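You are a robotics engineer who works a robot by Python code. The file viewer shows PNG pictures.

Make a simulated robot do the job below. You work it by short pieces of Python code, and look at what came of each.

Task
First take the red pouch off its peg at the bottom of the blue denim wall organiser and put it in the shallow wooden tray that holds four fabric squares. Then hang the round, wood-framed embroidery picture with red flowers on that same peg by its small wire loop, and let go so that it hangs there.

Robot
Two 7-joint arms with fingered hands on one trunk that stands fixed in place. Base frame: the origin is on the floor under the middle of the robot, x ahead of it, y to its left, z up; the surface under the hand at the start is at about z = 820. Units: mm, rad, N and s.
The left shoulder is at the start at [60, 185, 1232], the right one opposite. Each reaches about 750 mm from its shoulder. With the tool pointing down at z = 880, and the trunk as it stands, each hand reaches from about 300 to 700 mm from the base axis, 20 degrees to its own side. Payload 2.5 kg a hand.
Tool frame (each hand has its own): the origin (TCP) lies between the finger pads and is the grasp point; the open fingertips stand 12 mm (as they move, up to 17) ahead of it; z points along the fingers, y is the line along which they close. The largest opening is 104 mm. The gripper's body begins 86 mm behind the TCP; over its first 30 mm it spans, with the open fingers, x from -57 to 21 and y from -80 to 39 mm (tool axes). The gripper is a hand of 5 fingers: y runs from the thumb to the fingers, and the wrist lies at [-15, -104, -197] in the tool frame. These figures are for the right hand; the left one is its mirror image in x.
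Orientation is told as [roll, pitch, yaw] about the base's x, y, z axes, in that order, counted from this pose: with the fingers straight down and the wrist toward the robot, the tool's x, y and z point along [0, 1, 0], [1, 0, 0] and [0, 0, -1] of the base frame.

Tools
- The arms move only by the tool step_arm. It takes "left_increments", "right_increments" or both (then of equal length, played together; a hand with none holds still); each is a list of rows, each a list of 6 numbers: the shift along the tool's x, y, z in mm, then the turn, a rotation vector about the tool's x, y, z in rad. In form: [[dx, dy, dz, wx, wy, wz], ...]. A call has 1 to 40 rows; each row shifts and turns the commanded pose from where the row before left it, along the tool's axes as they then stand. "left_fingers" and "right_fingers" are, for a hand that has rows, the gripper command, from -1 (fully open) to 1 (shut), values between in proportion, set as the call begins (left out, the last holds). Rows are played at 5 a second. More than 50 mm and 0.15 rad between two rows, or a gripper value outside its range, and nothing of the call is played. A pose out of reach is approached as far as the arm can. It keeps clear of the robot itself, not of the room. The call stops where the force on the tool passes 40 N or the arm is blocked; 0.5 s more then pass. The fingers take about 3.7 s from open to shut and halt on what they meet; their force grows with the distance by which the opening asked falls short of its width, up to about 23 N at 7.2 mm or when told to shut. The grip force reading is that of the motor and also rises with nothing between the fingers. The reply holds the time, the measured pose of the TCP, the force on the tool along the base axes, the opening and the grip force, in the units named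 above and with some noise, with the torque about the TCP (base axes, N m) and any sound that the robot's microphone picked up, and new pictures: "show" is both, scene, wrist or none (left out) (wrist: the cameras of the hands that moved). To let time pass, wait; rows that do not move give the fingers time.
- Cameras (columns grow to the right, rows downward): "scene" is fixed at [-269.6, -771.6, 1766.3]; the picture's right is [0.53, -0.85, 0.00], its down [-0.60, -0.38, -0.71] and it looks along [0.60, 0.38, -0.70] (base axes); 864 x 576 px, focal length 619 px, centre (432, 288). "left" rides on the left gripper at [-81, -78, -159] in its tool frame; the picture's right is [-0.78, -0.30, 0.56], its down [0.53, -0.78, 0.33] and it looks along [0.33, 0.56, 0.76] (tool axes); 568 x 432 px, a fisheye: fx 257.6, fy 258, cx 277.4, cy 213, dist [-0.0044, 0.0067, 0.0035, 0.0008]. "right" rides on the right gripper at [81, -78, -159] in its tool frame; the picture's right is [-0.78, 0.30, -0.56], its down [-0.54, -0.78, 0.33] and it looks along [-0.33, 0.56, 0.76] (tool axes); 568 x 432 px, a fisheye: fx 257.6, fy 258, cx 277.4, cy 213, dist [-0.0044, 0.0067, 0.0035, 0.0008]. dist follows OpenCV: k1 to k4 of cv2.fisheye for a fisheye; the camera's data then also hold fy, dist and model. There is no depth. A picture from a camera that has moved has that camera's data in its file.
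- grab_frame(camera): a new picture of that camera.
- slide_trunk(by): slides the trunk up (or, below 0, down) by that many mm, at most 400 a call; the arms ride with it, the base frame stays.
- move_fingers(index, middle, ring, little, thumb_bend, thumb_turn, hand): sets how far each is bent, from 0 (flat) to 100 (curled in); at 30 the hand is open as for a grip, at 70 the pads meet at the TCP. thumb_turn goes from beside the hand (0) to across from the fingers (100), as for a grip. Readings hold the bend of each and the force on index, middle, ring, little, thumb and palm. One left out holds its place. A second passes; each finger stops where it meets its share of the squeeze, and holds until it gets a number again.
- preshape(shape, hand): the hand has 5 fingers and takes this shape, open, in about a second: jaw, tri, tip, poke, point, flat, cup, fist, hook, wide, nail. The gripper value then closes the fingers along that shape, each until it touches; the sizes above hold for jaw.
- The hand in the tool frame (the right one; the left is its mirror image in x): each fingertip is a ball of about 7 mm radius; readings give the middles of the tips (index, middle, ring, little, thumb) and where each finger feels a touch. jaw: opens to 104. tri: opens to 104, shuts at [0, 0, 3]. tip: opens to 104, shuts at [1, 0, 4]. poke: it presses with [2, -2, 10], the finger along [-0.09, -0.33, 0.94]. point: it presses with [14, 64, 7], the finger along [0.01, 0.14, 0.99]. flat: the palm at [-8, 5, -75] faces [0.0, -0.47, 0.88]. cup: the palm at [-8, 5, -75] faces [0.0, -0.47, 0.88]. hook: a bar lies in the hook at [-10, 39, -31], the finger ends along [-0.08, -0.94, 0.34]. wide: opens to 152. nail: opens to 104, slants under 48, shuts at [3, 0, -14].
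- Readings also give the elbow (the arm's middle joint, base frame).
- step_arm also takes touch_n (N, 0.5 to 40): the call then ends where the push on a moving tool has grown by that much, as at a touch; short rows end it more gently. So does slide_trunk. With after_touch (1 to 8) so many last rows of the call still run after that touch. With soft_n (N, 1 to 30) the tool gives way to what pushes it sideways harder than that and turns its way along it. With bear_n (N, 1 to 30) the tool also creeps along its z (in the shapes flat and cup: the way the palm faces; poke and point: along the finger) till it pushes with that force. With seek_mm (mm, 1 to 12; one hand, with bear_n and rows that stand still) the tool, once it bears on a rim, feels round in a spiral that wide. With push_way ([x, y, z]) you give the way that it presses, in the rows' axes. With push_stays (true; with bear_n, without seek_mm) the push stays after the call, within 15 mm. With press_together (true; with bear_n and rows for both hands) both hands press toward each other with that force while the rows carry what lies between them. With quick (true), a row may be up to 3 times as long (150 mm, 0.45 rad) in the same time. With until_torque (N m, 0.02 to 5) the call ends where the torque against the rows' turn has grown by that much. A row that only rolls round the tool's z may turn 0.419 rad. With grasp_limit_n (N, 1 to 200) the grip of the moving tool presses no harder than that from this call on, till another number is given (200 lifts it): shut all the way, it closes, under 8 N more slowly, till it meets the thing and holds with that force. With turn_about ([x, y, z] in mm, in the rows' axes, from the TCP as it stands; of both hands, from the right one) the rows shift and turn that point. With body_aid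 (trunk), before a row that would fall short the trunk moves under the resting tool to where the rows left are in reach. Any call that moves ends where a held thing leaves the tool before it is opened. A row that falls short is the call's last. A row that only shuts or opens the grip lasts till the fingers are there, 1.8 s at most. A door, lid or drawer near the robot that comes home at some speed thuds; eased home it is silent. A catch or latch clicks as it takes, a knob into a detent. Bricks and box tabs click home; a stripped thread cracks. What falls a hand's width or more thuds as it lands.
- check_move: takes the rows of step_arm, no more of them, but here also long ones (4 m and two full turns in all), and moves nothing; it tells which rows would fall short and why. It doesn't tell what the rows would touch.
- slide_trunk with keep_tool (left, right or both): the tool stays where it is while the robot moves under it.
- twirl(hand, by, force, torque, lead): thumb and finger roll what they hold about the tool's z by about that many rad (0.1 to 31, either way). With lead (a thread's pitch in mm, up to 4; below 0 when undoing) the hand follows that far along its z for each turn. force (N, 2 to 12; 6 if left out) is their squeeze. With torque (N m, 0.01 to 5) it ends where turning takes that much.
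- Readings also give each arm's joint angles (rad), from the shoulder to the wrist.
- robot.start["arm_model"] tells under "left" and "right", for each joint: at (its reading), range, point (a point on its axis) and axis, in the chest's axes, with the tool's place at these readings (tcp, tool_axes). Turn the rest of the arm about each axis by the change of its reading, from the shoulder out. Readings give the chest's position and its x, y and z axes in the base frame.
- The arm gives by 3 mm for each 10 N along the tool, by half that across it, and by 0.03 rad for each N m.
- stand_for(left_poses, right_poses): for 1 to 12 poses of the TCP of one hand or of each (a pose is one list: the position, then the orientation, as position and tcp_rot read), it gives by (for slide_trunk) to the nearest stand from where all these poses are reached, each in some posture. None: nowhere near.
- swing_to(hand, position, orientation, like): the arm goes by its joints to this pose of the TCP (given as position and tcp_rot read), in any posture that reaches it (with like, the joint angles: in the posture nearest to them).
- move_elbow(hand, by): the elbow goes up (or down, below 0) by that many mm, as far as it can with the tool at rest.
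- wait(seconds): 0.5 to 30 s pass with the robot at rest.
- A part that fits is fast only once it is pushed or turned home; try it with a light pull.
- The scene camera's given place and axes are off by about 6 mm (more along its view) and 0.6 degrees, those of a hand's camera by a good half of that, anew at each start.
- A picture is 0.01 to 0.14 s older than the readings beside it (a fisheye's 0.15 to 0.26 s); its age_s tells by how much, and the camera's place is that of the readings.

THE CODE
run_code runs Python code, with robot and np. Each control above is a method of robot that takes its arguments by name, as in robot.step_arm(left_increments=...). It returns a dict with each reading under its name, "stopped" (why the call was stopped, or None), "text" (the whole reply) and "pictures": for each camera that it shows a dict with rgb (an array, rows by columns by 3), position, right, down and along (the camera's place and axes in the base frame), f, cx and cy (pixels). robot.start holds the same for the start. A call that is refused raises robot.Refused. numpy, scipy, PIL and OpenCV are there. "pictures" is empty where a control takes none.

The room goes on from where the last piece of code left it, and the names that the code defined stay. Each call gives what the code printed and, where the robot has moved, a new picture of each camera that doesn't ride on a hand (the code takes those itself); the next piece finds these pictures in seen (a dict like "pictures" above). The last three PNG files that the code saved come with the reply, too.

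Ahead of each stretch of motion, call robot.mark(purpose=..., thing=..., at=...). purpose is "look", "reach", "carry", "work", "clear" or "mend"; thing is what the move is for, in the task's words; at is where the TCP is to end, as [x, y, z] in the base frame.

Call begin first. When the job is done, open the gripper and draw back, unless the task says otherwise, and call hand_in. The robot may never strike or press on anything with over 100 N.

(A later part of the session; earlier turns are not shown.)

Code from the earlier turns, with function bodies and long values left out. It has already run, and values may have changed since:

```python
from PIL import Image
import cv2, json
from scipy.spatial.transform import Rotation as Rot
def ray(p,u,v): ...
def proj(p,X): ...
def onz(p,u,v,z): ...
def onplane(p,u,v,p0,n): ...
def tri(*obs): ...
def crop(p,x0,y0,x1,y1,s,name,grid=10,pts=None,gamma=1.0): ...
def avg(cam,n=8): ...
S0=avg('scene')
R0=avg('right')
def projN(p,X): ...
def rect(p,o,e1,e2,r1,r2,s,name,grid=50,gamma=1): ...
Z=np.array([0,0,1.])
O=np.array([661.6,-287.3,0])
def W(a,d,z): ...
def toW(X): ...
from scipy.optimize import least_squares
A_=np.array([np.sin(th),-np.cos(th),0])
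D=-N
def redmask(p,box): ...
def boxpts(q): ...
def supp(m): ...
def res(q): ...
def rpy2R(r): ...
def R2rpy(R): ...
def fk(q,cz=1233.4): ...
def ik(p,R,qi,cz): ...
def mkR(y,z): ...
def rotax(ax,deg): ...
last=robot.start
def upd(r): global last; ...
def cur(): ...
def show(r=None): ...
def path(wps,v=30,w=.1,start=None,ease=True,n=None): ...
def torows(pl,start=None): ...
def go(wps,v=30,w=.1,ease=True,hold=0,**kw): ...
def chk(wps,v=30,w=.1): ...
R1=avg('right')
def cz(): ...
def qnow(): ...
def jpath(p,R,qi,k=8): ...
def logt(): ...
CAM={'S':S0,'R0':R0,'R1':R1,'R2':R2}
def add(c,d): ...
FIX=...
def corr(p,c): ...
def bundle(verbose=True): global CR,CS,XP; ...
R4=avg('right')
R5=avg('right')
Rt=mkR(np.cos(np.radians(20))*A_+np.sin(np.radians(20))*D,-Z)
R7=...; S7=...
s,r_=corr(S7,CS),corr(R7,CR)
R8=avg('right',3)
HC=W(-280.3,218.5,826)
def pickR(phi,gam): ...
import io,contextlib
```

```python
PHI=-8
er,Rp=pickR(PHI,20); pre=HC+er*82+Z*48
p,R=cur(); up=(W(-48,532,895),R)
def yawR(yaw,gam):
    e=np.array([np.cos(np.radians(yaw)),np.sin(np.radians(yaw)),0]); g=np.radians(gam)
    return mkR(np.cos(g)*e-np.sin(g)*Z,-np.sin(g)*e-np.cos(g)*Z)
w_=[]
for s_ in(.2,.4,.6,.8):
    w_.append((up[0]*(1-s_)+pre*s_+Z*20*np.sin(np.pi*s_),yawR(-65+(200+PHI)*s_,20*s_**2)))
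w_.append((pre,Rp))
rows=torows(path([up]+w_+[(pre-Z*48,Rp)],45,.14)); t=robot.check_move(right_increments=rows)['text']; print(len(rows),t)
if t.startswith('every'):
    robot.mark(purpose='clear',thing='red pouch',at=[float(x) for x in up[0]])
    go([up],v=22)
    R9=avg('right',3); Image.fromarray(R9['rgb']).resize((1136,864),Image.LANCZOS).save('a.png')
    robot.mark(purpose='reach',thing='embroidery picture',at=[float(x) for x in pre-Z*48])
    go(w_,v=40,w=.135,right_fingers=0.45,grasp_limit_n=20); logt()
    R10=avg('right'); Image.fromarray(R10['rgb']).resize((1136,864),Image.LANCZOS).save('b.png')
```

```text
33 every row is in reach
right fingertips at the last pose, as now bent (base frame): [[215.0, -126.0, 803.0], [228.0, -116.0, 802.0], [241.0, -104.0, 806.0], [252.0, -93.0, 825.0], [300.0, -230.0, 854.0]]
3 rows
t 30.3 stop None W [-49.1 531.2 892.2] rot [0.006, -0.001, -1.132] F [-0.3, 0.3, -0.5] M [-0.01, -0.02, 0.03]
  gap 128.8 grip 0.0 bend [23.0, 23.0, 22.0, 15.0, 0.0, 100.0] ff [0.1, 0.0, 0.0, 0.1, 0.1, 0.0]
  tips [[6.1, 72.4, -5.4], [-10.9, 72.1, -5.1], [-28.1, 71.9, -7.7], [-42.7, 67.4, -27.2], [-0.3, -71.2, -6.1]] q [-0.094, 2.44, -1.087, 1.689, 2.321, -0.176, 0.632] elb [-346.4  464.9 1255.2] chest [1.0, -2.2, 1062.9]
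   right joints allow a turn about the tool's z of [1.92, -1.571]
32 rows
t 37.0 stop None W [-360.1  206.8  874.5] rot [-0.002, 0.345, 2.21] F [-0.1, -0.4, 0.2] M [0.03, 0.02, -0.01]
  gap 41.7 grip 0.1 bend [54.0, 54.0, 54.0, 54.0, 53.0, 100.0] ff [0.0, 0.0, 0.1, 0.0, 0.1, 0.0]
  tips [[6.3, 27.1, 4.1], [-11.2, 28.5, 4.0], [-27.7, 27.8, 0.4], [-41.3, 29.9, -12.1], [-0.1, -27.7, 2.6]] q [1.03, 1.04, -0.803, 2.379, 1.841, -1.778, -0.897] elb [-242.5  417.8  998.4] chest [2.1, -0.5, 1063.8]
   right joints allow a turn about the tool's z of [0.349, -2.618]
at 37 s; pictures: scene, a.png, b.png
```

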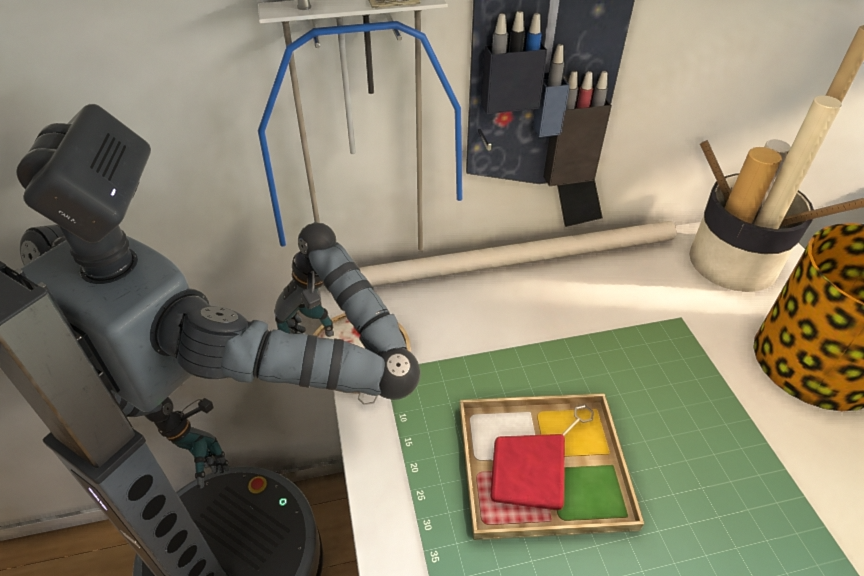

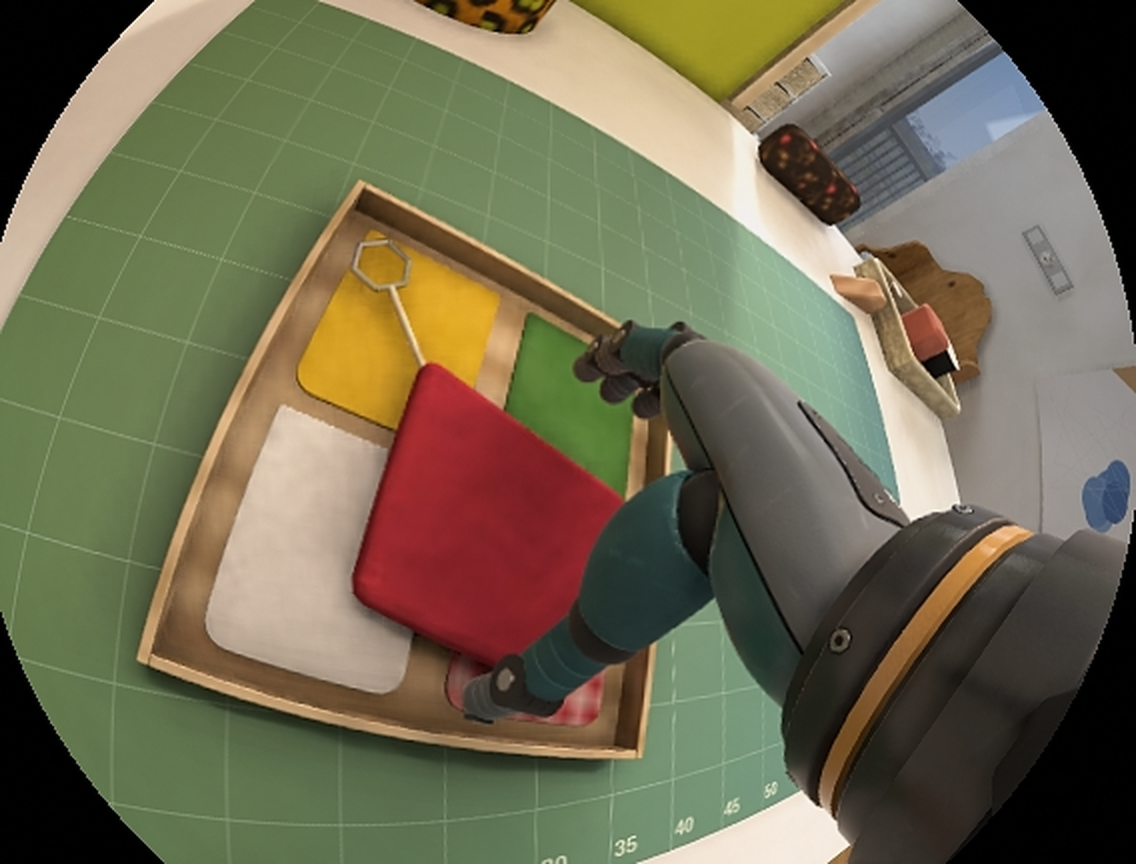

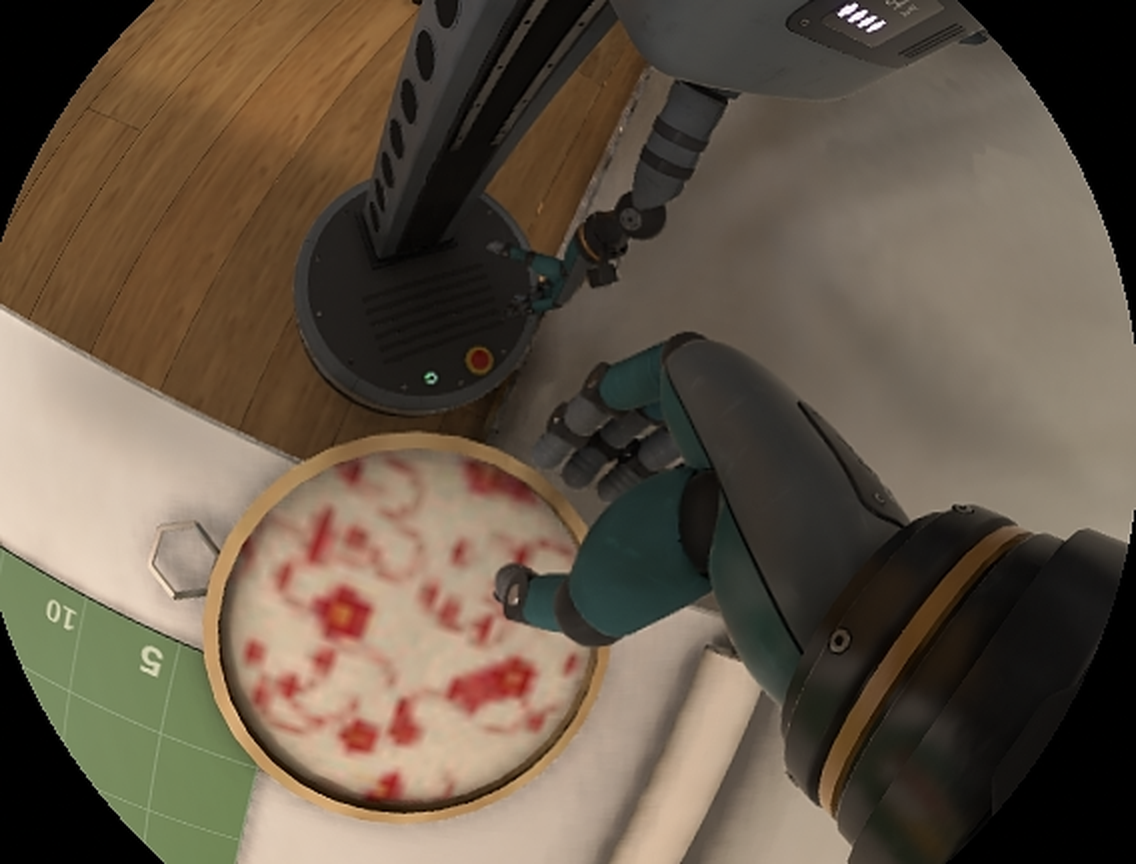

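```python
upd(robot.move_fingers(hand='right',index=44,middle=44,ring=44,little=44,thumb_bend=88,thumb_turn=100)); show(); logt()
R11=avg('right'); S11=avg('scene')
pp,RR=cur(); tp=[pp+RR@np.array(t) for t in last['right_fingertips']]
crop(corr(R11,CR),60,150,380,420,4,'a.png',grid=20,gamma=.7,pts=tp)
crop(corr(S11,CS),260,260,370,360,9,'b.png',gamma=.6,pts=tp)
rect(corr(R11,CR),O+Z*831,A_,D,(-395,-165),(100,360),4,'c.png',grid=20)
```

```text
t 38.3 stop None W [-360.   206.8  874.6] rot [-0.002, 0.345, 2.208] F [-0.2, 0.2, -0.2] M [-0.03, 0.01, -0.05]
  gap 10.9 grip 0.1 bend [44.0, 44.0, 44.0, 46.0, 94.0, 89.0] ff [0.0, 0.1, 0.1, 0.1, 0.1, 0.0]
  tips [[5.7, 41.2, 4.2], [-11.3, 39.7, 3.9], [-27.3, 41.2, 1.5], [-42.5, 40.2, -12.1], [6.7, 23.5, -14.7]] q [1.028, 1.042, -0.803, 2.379, 1.841, -1.778, -0.897] elb [-241.7  416.8  996.9] chest [2.0, -0.5, 1063.8]
   right_mean force [-0.16, 0.3, -0.08]
at 38 s; pictures: scene, a.png, b.png, c.png
```

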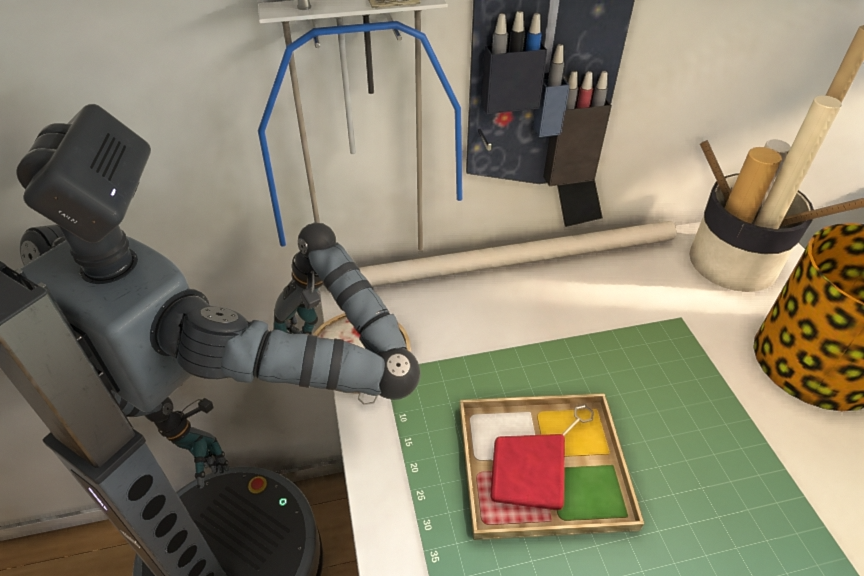

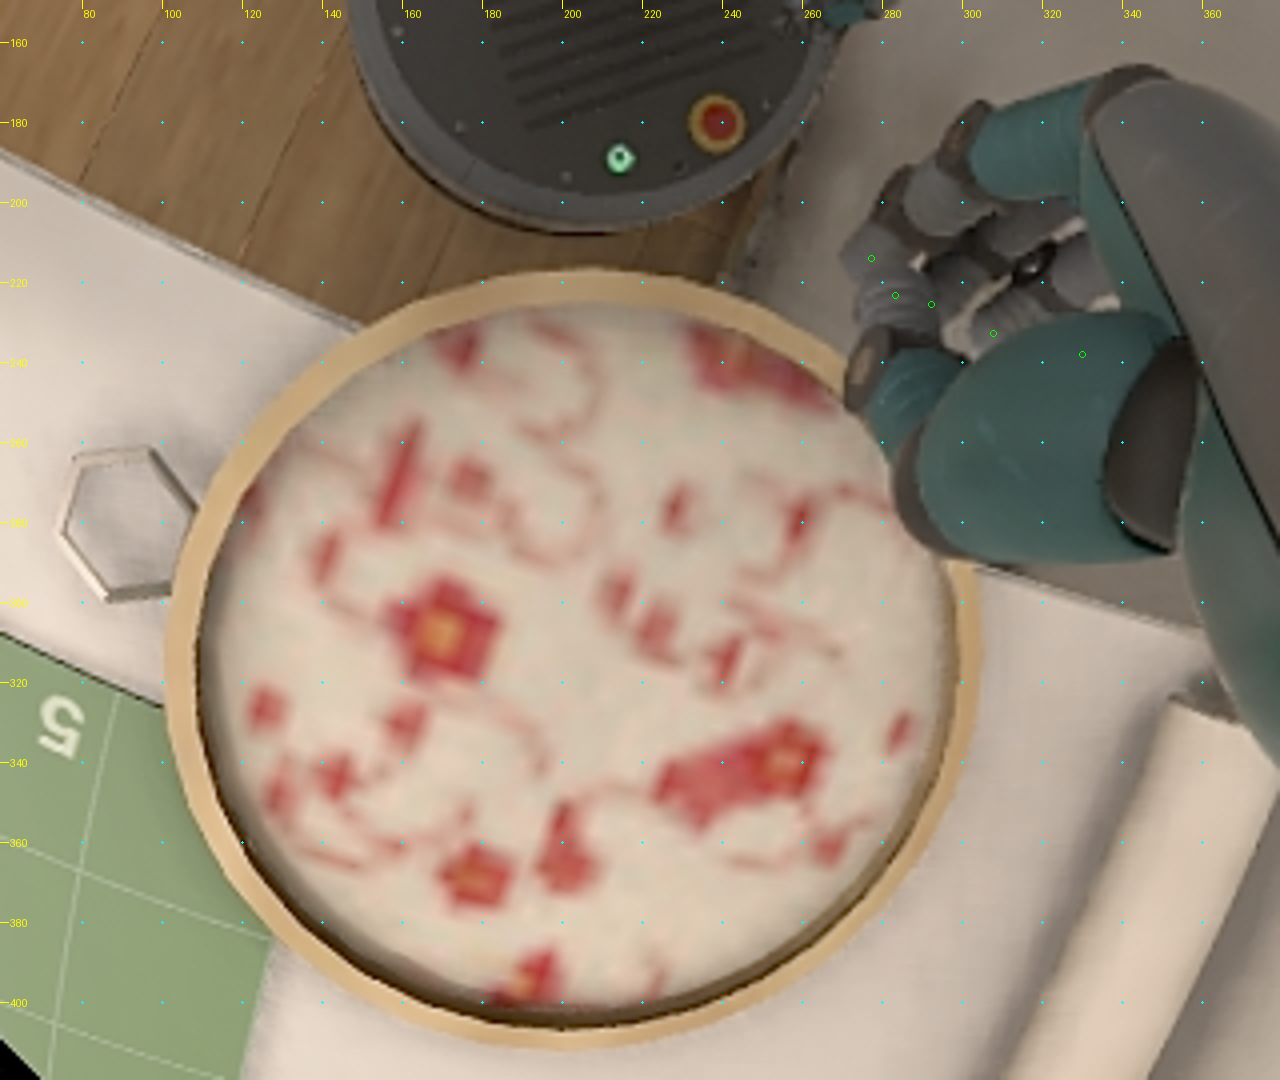

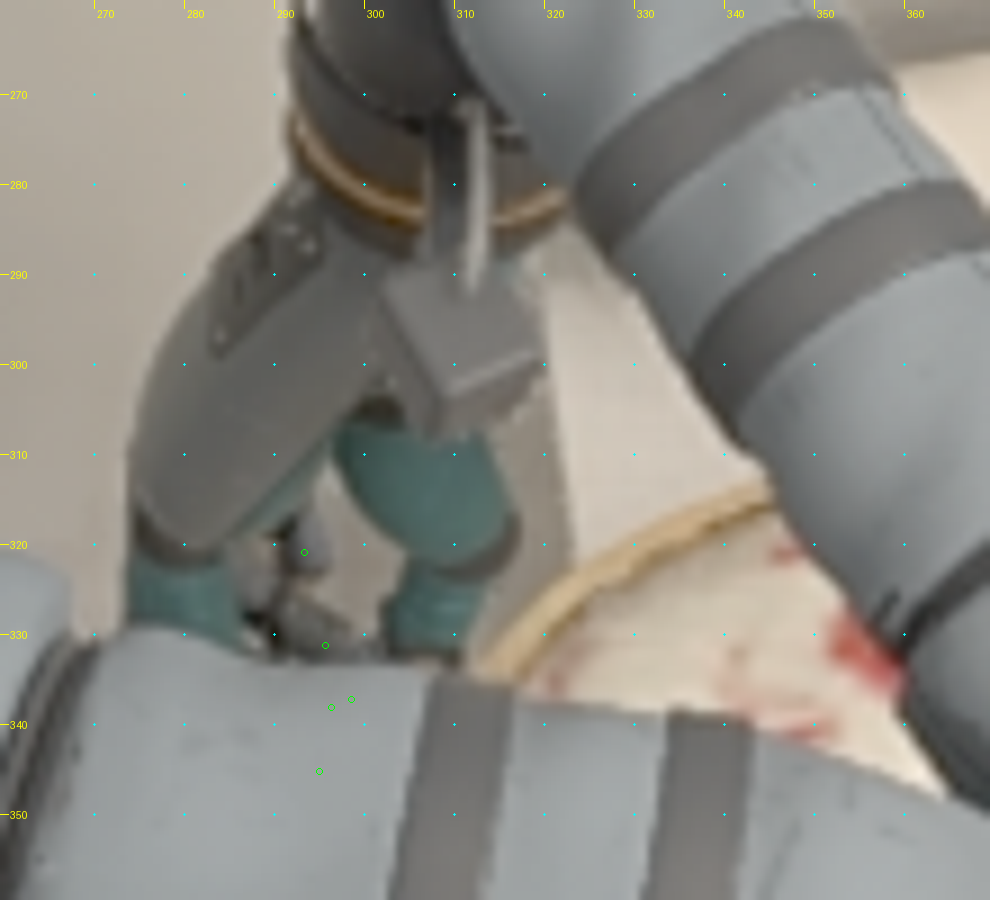

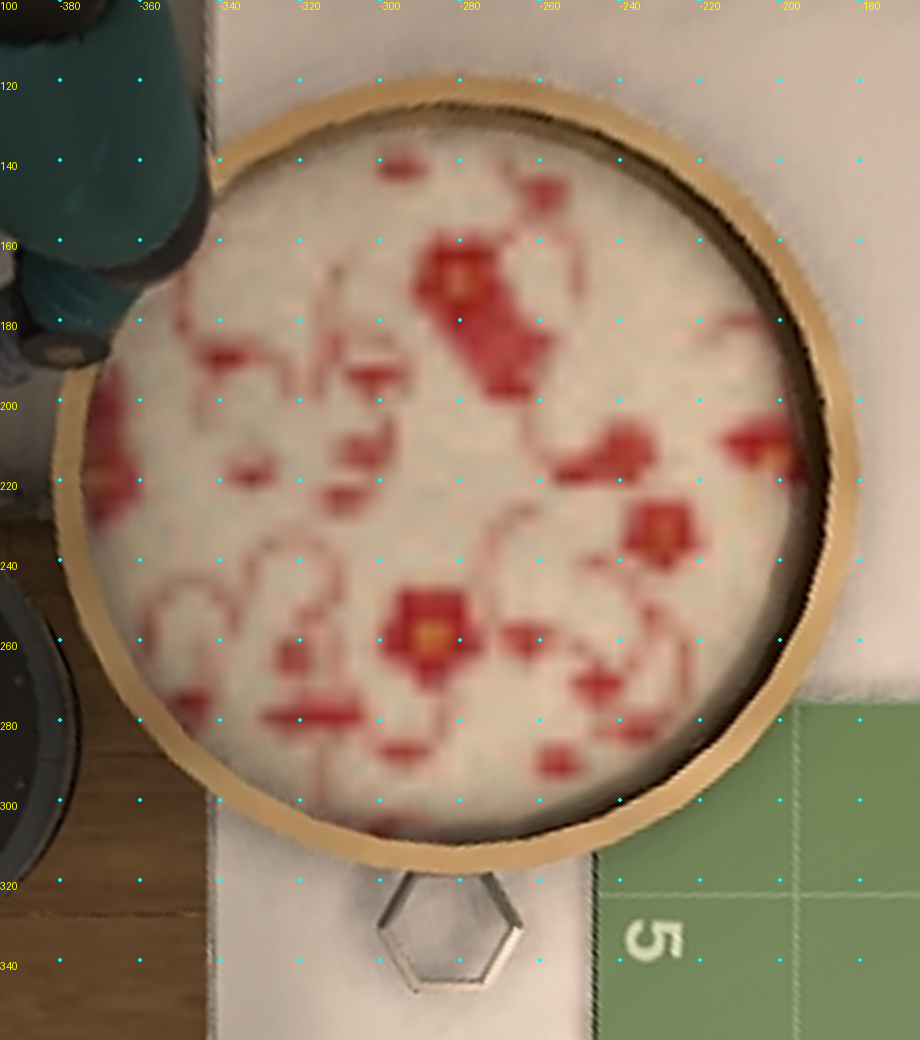

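```python
CAM['R11']=R11; CAM['R4']=R4; CAM['R5']=R5; CAM['R7']=R7
add('R11',{'hoop fl1':(170,307.3),'hoop fl2':(256.7,339.6),'hoop fl3':(178.7,369),'loopL':(97,262),'loopTL':(78.5,263.5),'loopTR':(74.5,282),'loopR':(87,299)})
add('R1',{'loopL':(151.7,304.5),'loopTL':(160.3,313.7),'loopTR':(171,309.7),'loopR':(172.7,298.3)})
add('R0',{'loopL':(141.8,305),'loopTL':(148.5,311.3),'loopTR':(156,308.3),'loopR':(157,300.5)})
add('S',{'loopL':(357.7,397.5),'loopTL':(363.3,403.7),'loopTR':(373,402),'loopR':(376.5,394.7)})
add('R4',{'peg tip':(200.3,80),'peg bend':(204,89),'peg root':(181,132.5),'org flower':(214.5,114),'org yellow':(192,165.3),'org yellow2':(246.3,111.7)})
add('R5',{'peg tip':(180.7,124.5),'peg bend':(184,133),'peg root':(168.5,166),'org flower':(198.5,144.7),'org yellow':(177.7,195.7),'org yellow2':(228,140.3)})
add('S',{'yel':(609,453.5),'grn':(612.5,464.5),'trayTR':(604.3,393.5)}); add('R7',{'yel':(239.5,143.5),'grn':(255,151.5),'trayTR':(166.5,81.5),'trayTL':(42.5,332),'trayBL':(312,387)})
FIX+=[('R11',(276.8,213.5),tp[0])]
bundle()
# rim edges by radial profiles
def edges(p,z,C,angs):
    out=[]
    rr=np.arange(78,110,.25)
    for a in angs:
        e=np.cos(a)*A_+np.sin(a)*D; X=C*[1,1,0]+Z*z+rr[:,None]*e
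        u,v=projN(p,X); c=cv2.remap(p['rgb'].astype(np.float32),u[None].astype(np.float32),v[None].astype(np.float32),cv2.INTER_CUBIC)[0]
        g=np.linalg.norm(np.gradient(c,axis=0),axis=1); k=np.argmax(g*(rr>96.5)*(rr<104)); out.append((u[k],v[k]))
    return out
views=[(corr(R11,CR),np.radians(np.r_[-120:75:6,108:185:6])),(corr(R1,CR),np.radians(np.r_[-200:30:6])),(corr(S0,CS),np.radians(np.r_[-180:0:6])),(corr(R0,CR),np.radians(np.r_[-200:30:6]))]
E=[edges(p_,832,HC,a) for p_,a in views]
def rc(x): return np.concatenate([[ (np.linalg.norm((onz(p_,u,v,x[2])-W(x[0],x[1],x[2])))-x[3])*w for u,v in e] for (p_,_),e,w in zip(views,E,(1,.7,.5,.5))])
f=least_squares(rc,[-280,218,832,99.5],loss='soft_l1',f_scale=.4); print('rim',f.x,np.median(abs(f.fun)))
rect(corr(R11,CR),O+Z*f.x[2],A_,D,(-270,-170),(110,230),9,'a.png',grid=10); print(toW(corr(R11,CR)['position']))
```

```text
[ 1.901  0.552  3.434 -0.003  0.002  0.   ] [ 2.739  0.415 -4.4   -0.006  0.    -0.   ] 0.5315680354157044
peg root [   3.4    3.3 1148. ]
peg bend [   3.1   70.  1146.7]
peg tip [   3.4   70.1 1157.4]
ring bottom [   3.2   54.9 1123.5]
org BL [ -16.6   -0.3 1051.5]
org flower [  52.     3.8 1166.8]
org yellow [   0.5    4.  1109.1]
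org yellow2 [  97.6    4.2 1165.9]
blue end [ -51.9   82.  1051.1]
blk BL [222.1  -0.5 871.8]
blk BR [310.5   1.4 881.4]
rod end [-121.6   48.2  910. ]
hoop fl1 [-285.4  258.8  826.7]
hoop fl2 [-277.6  165.7  824.7]
hoop fl3 [-226.2  232.5  826.4]
trayTL [-123.5  388.5  846.9]
trayBL [-163.3  624.3  847.3]
trayBR [ 91.7 667.4 847.9]
brown BL [ 150.7   36.3 1019.4]
brown BR [ 248.2   37.1 1018.9]
loopL [-299.4  332.5  831.6]
loopTL [-291.2  348.2  831.8]
loopTR [-273.7  347.4  830. ]
loopR [-264.8  332.3  829.7]
yel [ 98.1 537.  828.7]
grn [ 94.7 557.7 829.4]
trayTR [132.4 432.1 846.5]
rim [-281.751  220.117  835.396   99.191] 0.3303380492032133
[-352.6  289.7 1055.3]
at 38 s; pictures: a.png
```

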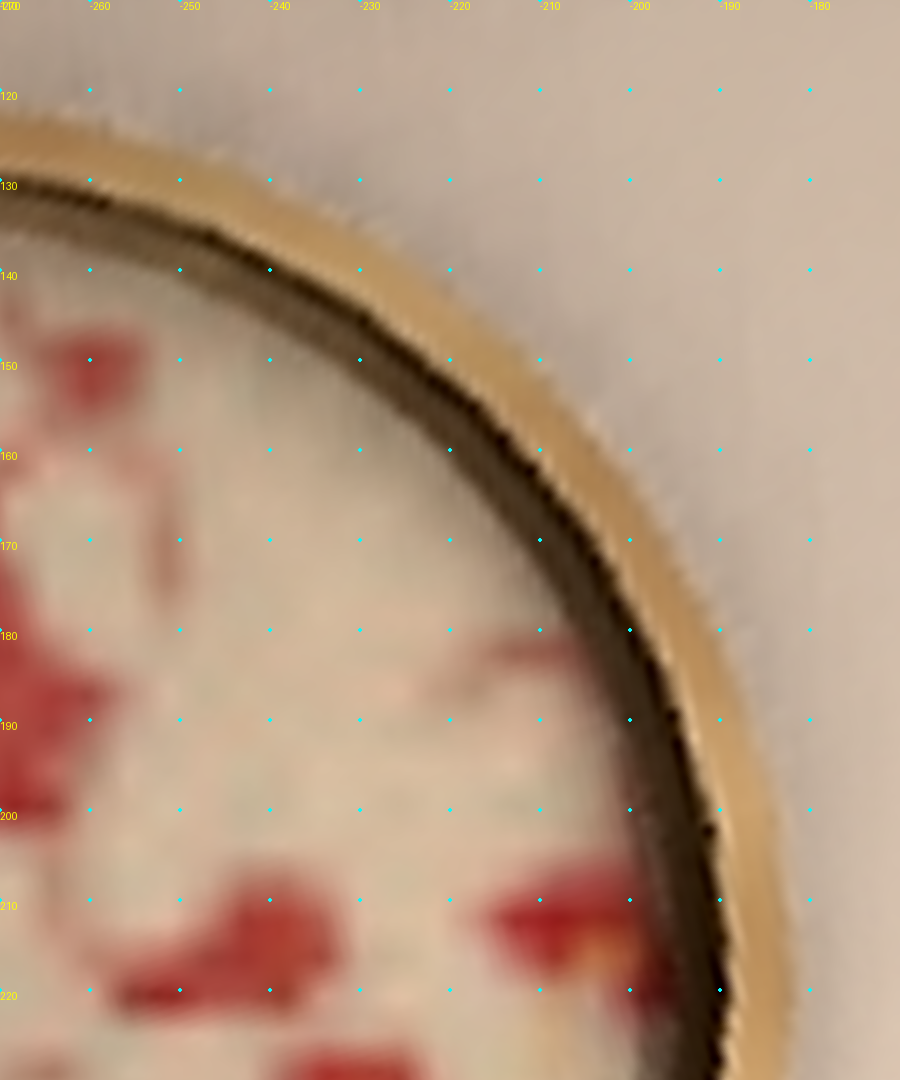

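```python
HC=W(-281.7,220,827)
upd(robot.move_fingers(hand='right',thumb_bend=77)); show(); logt()
tt=np.array(last['right_fingertips'][4])
er,Rp=pickR(PHI,18)
tgt=HC+er*81+Z*9.5-Rp@np.array([-3,tt[1],tt[2]])
print('tcp',toW(tgt))
for t in last['right_fingertips']:
    X=tgt+Rp@np.array(t); print('r',np.linalg.norm((X-HC)[:2]).round(1),toW(X))
robot.mark(purpose='reach',thing='embroidery picture',at=[float(x) for x in tgt])
ri=np.linalg.norm((tgt+Rp@np.array(last['right_fingertips'][0])-HC)[:2])
if ri>109:
    go([(tgt+Z*22,Rp),(tgt,Rp)],v=9,touch_n=3)
R12=avg('right'); S12=avg('scene')
pp,RR=cur(); tp=[pp+RR@np.array(t) for t in last['right_fingertips']]
circ=[W(-281.7,220,835)+99.2*(np.cos(a)*A_+np.sin(a)*D) for a in np.radians(np.arange(0,360,15))]
crop(corr(R12,CR),40,130,380,430,3,'a.png',grid=20,gamma=.7,pts=tp+circ)
crop(corr(R12,CR),220,170,340,300,8,'b.png',gamma=.6,pts=tp)
```

```text
t 39.6 stop None W [-360.   206.8  874.6] rot [-0.002, 0.345, 2.21] F [-0.2, -0.2, 0.3] M [-0.01, -0.01, -0.01]
  gap 20.7 grip 0.1 bend [44.0, 44.0, 44.0, 46.0, 79.0, 100.0] ff [0.1, 0.1, 0.0, 0.1, 0.1, 0.1]
  tips [[5.7, 41.2, 4.2], [-11.3, 39.7, 3.9], [-27.3, 41.2, 1.5], [-42.5, 40.2, -12.1], [3.2, 6.2, -2.8]] q [1.028, 1.042, -0.803, 2.379, 1.841, -1.778, -0.897] elb [-241.7  416.8  996.9] chest [2.0, -0.5, 1063.8]
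   right_mean force [-0.1, -0.17, -0.14]
tcp [-355.6  212.6  835.8]
r 112.5 [-393.9  213.   819. ]
r 111.1 [-390.3  196.4  819.8]
r 115.5 [-390.2  180.2  821.6]
r 122.7 [-391.3  164.7  834.8]
r 81.2 [-362.8  214.9  836.5]
6 rows
t 41.8 stop None W [-354.8  211.5  835.8] rot [0.007, 0.322, 2.217] F [0.3, -0.4, 2.5] M [0.03, -0.01, 0.03]
  gap 19.8 grip 0.4 bend [44.0, 44.0, 44.0, 45.0, 78.0, 100.0] ff [0.0, 0.0, 0.1, 0.0, 1.8, 0.0]
  tips [[5.7, 41.2, 4.2], [-11.3, 39.7, 3.9], [-27.3, 41.2, 1.5], [-41.2, 40.9, -11.8], [4.0, 7.5, -4.2]] q [0.89, 1.107, -0.84, 2.368, 1.728, -1.689, -1.023] elb [-252.4  439.6  989.7] chest [1.7, -0.5, 1063.8]
   right_touch [None, None, None, None, [7.0, 7.4, 6.3]]
   right joints allow a turn about the tool's z of [0.349, -2.618]
at 42 s; pictures: scene, a.png, b.png
```

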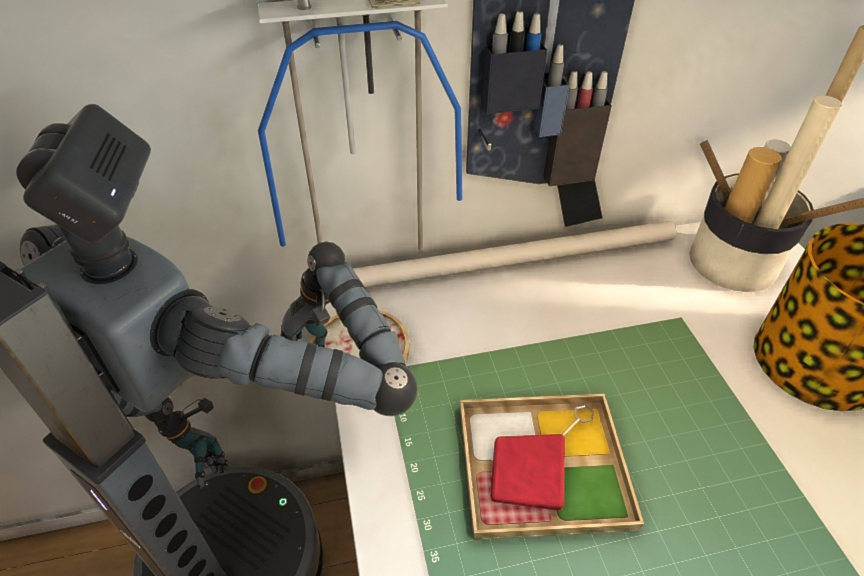

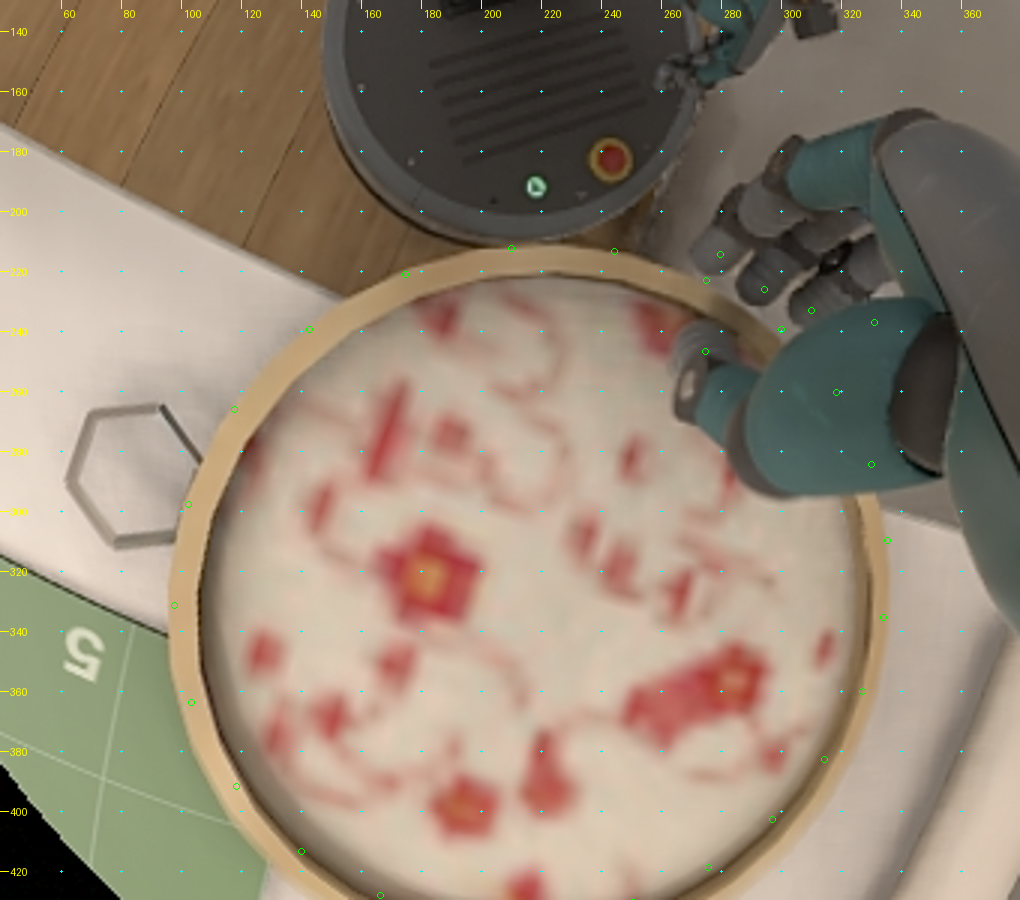

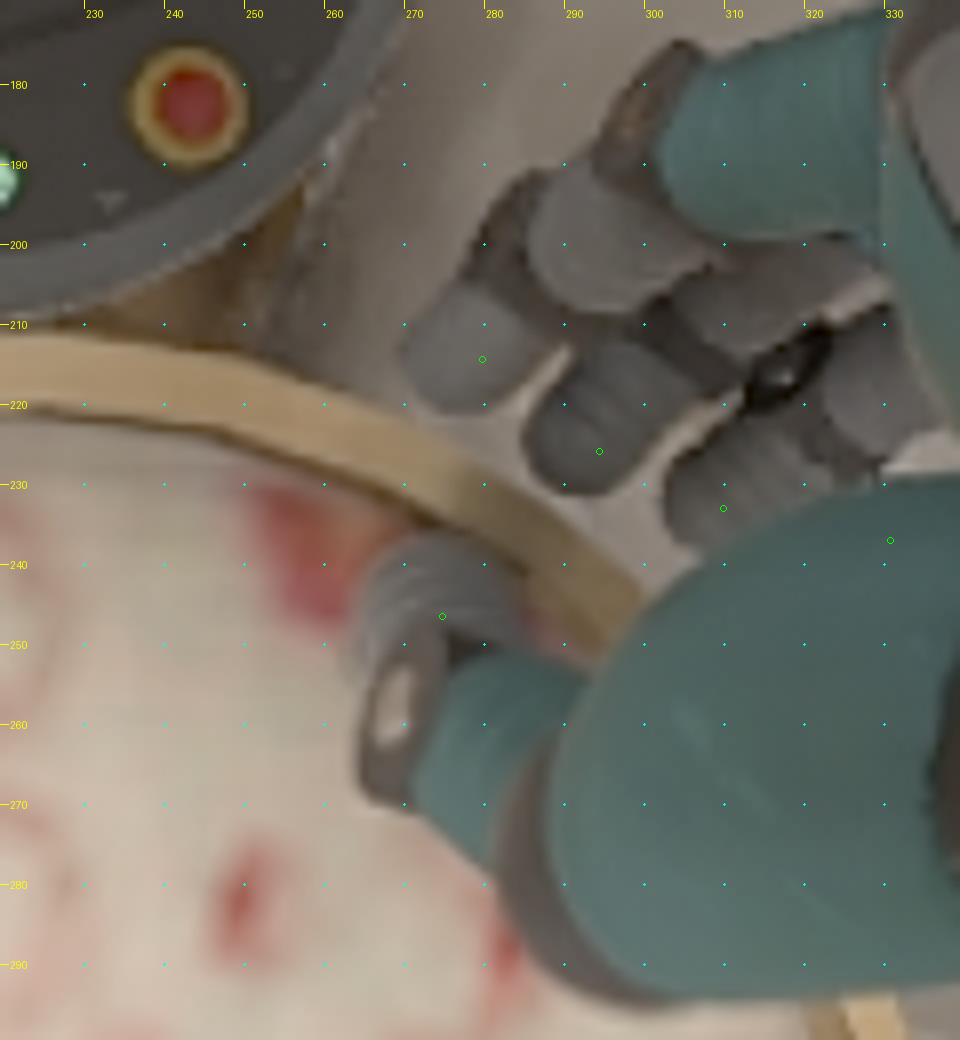

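```python
upd(robot.move_fingers(hand='right',index=64,middle=64,ring=64,thumb_bend=81)); show(); logt()
def look(tag=''):
    global Rn,Sn
    Rn=avg('right',5); Sn=avg('scene',5)
    pp,RR=cur(); tp=[pp+RR@np.array(t) for t in last['right_fingertips']]
    crop(corr(Rn,CR),20,100,400,432,3,'a.png',grid=20,gamma=.7,pts=tp+(circ if tag=='c' else []))
    crop(corr(Rn,CR),220,170,340,300,8,'b.png',gamma=.6,pts=tp)
look('c'); R13=Rn
```

```text
t 43.5 stop None W [-356.   212.3  834.8] rot [0.007, 0.322, 2.217] F [0.4, -0.2, -0.2] M [0.02, -0.01, 0.02]
  gap 0.0 grip 0.1 bend [60.0, 64.0, 64.0, 45.0, 81.0, 100.0] ff [0.0, 0.2, 0.1, 0.1, 0.0, 0.0]
  tips [[5.5, 19.5, 5.2], [-10.6, 14.9, 3.3], [-27.5, 14.2, 0.4], [-43.3, 41.8, -11.6], [5.2, 13.4, -7.5]] q [0.888, 1.107, -0.841, 2.368, 1.728, -1.688, -1.025] elb [-252.4  439.6  989.7] chest [1.9, -0.5, 1063.8]
   right_mean force [-0.06, 0.13, 0.67]
at 44 s; pictures: scene, a.png, b.png
```

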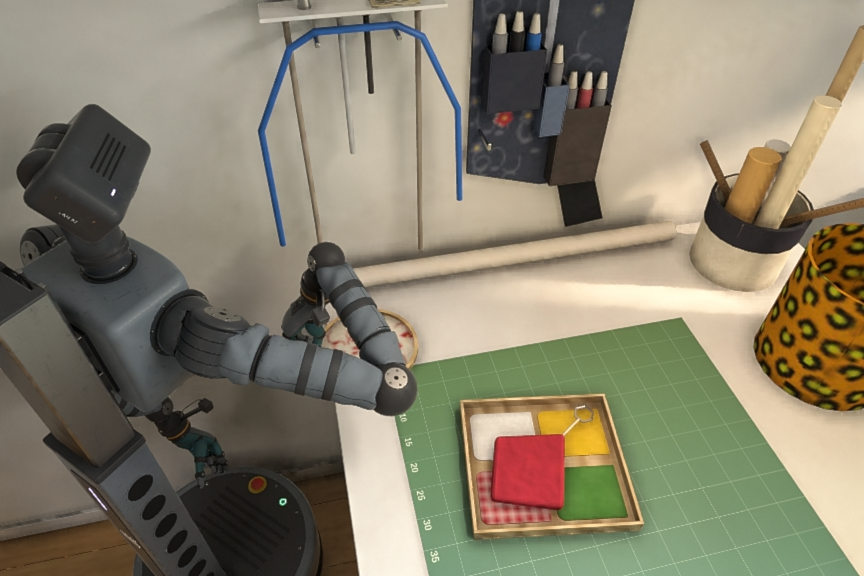

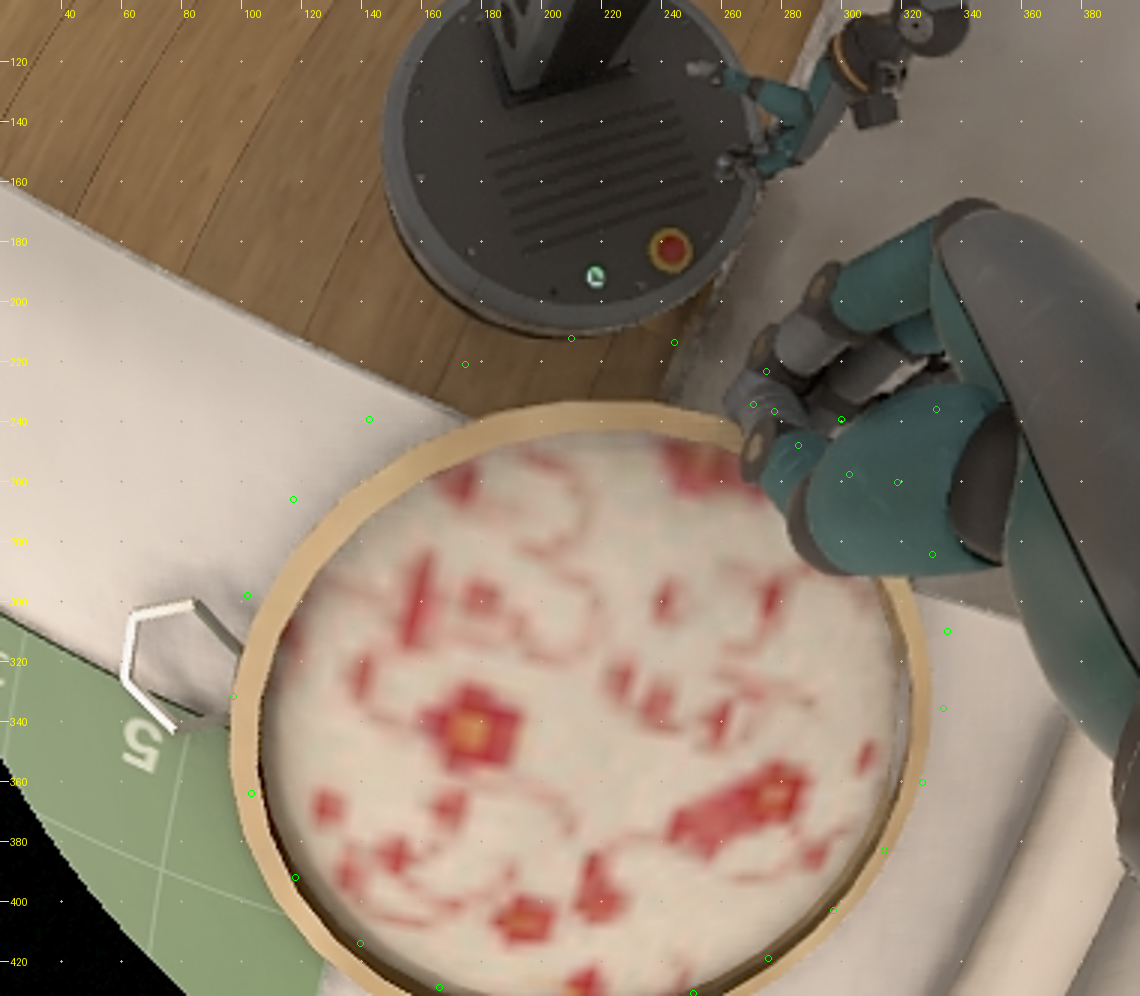

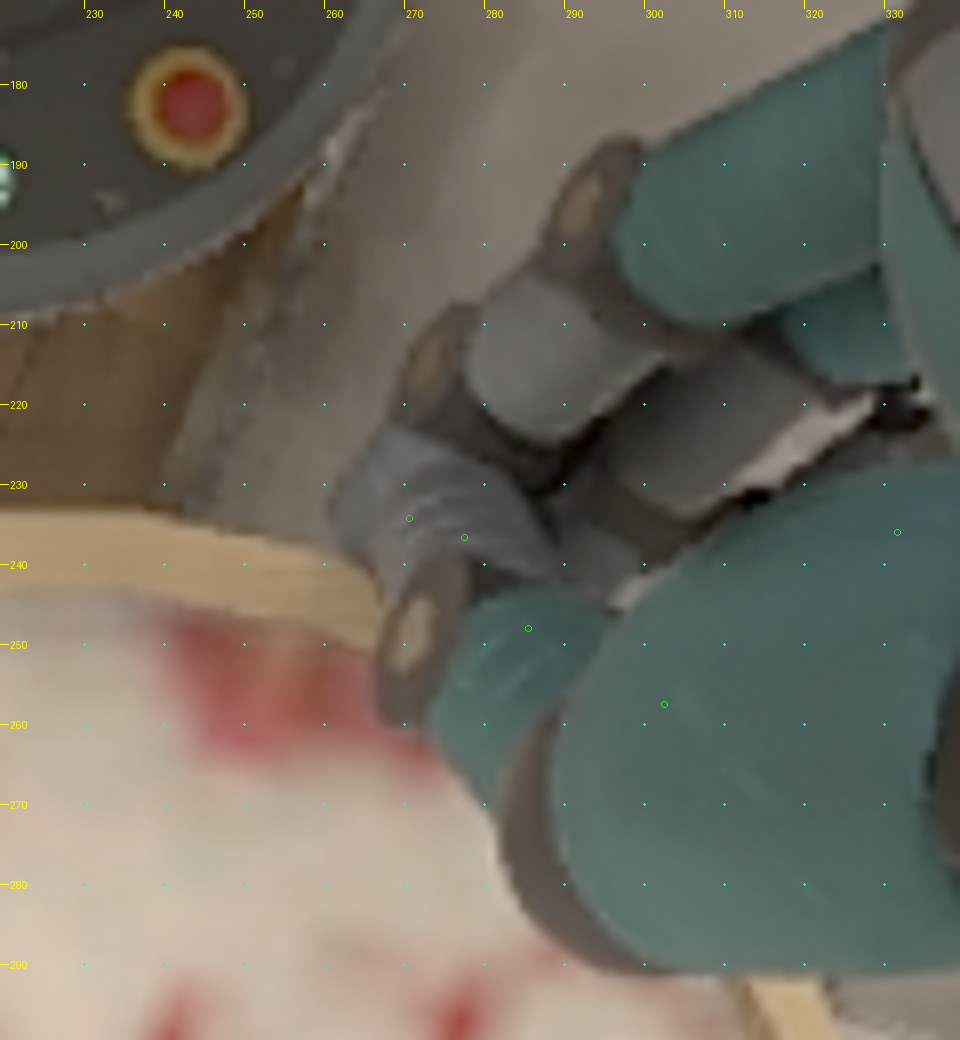

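```python
# hoop model: local axes (u: toward grasp side, v: toward loop, w: face normal), origin centre at rim-top level
H0=W(-281.7,220.1,835.4); HR0=np.stack([-A_,D,Z],1); print(np.linalg.det(HR0))
c11=corr(R11,CR)
HM={}
for k,uv,z in[('f1',(170,307.3),828),('f2',(256.7,339.6),828),('f3',(178.7,369),828),('lL',(97,262),830.5),('lTL',(78.5,263.5),830.5),('lTR',(74.5,282),830.5),('lR',(87,299),830.5),('s1',(229,276.7),828),('s2',(126,326.5),828),('s3',(284.5,332.5),828),('s4',(177,269),828),('s5',(259.5,280),828)]:
    HM[k]=HR0.T@(onz(c11,*uv,z)-H0)
print({k:v.round(1) for k,v in HM.items()})
def pnp(obs,init=(H0,HR0)):
    def r(x):
        R=Rot.from_rotvec(x[3:]).as_matrix()@init[1]
        return np.concatenate([proj(p_,init[0]+x[:3]+R@HM[k])-uv for p_,d in obs for k,uv in d.items()])
    f=least_squares(r,np.zeros(6),x_scale='jac',loss='soft_l1'); R=Rot.from_rotvec(f.x[3:]).as_matrix()@init[1]
    Bw=np.stack([A_,D,Z])
    print('centre',toW(init[0]+f.x[:3]),'u',Bw@R[:,0],'v',Bw@R[:,1],'w',Bw@R[:,2],'rms',np.std(f.fun).round(2)); return init[0]+f.x[:3],R
h12=pnp([(corr(R12,CR),{'f1':(182.3,321.7),'f2':(284.3,355.7),'f3':(193.5,399),'lL':(93.3,265.3),'lTL':(69.7,267.7),'lTR':(62.7,290),'lR':(78,311),'s1':(250,282.3),'s2':(127.7,347),'s3':(314,346),'s4':(190,274.5)})])
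h13=pnp([(corr(R13,CR),{'f1':(176.3,343),'f2':(277,364.3),'f3':(194,406.3),'lL':(84,301),'lTL':(64,304.5),'lTR':(61.3,325.3),'lR':(78,343),'s1':(241,300),'s2':(128.3,368.3),'s3':(307.7,352),'s4':(179.5,299)})])
crop(S12,295,290,435,400,7,'a.png'); crop(Sn,295,290,435,400,7,'b.png'); crop(S11,295,290,435,400,7,'c.png')
```

```text
1.0
{'f1': array([ 4.4, 39.1, -7.4]), 'f2': array([ -2.7, -52.4,  -7.4]), 'f3': array([-54.5,  13. ,  -7.4]), 'lL': array([ 17.7, 113. ,  -4.9]), 'lTL': array([  9.2, 128.6,  -4.9]), 'lTR': array([ -7.6, 127.3,  -4.9]), 'lR': array([-17.1, 112. ,  -4.9]), 's1': array([49.8, -2.2, -7.4]), 's2': array([-28.1,  71.5,  -7.4]), 's3': array([ 11.6, -80.1,  -7.4]), 's4': array([39.6, 44.8, -7.4]), 's5': array([ 56.5, -31.9,  -7.4])}
centre [-282.7  220.5  840.6] u [-0.989 -0.002 -0.146] v [-0.002  1.    -0.006] w [-0.146  0.006  0.989] rms 0.45
centre [-265.2  217.9  833.4] u [-0.996  0.091  0.015] v [0.091 0.996 0.015] w [ 0.013 -0.017  1.   ] rms 0.45
at 44 s; pictures: a.png, b.png, c.png
```

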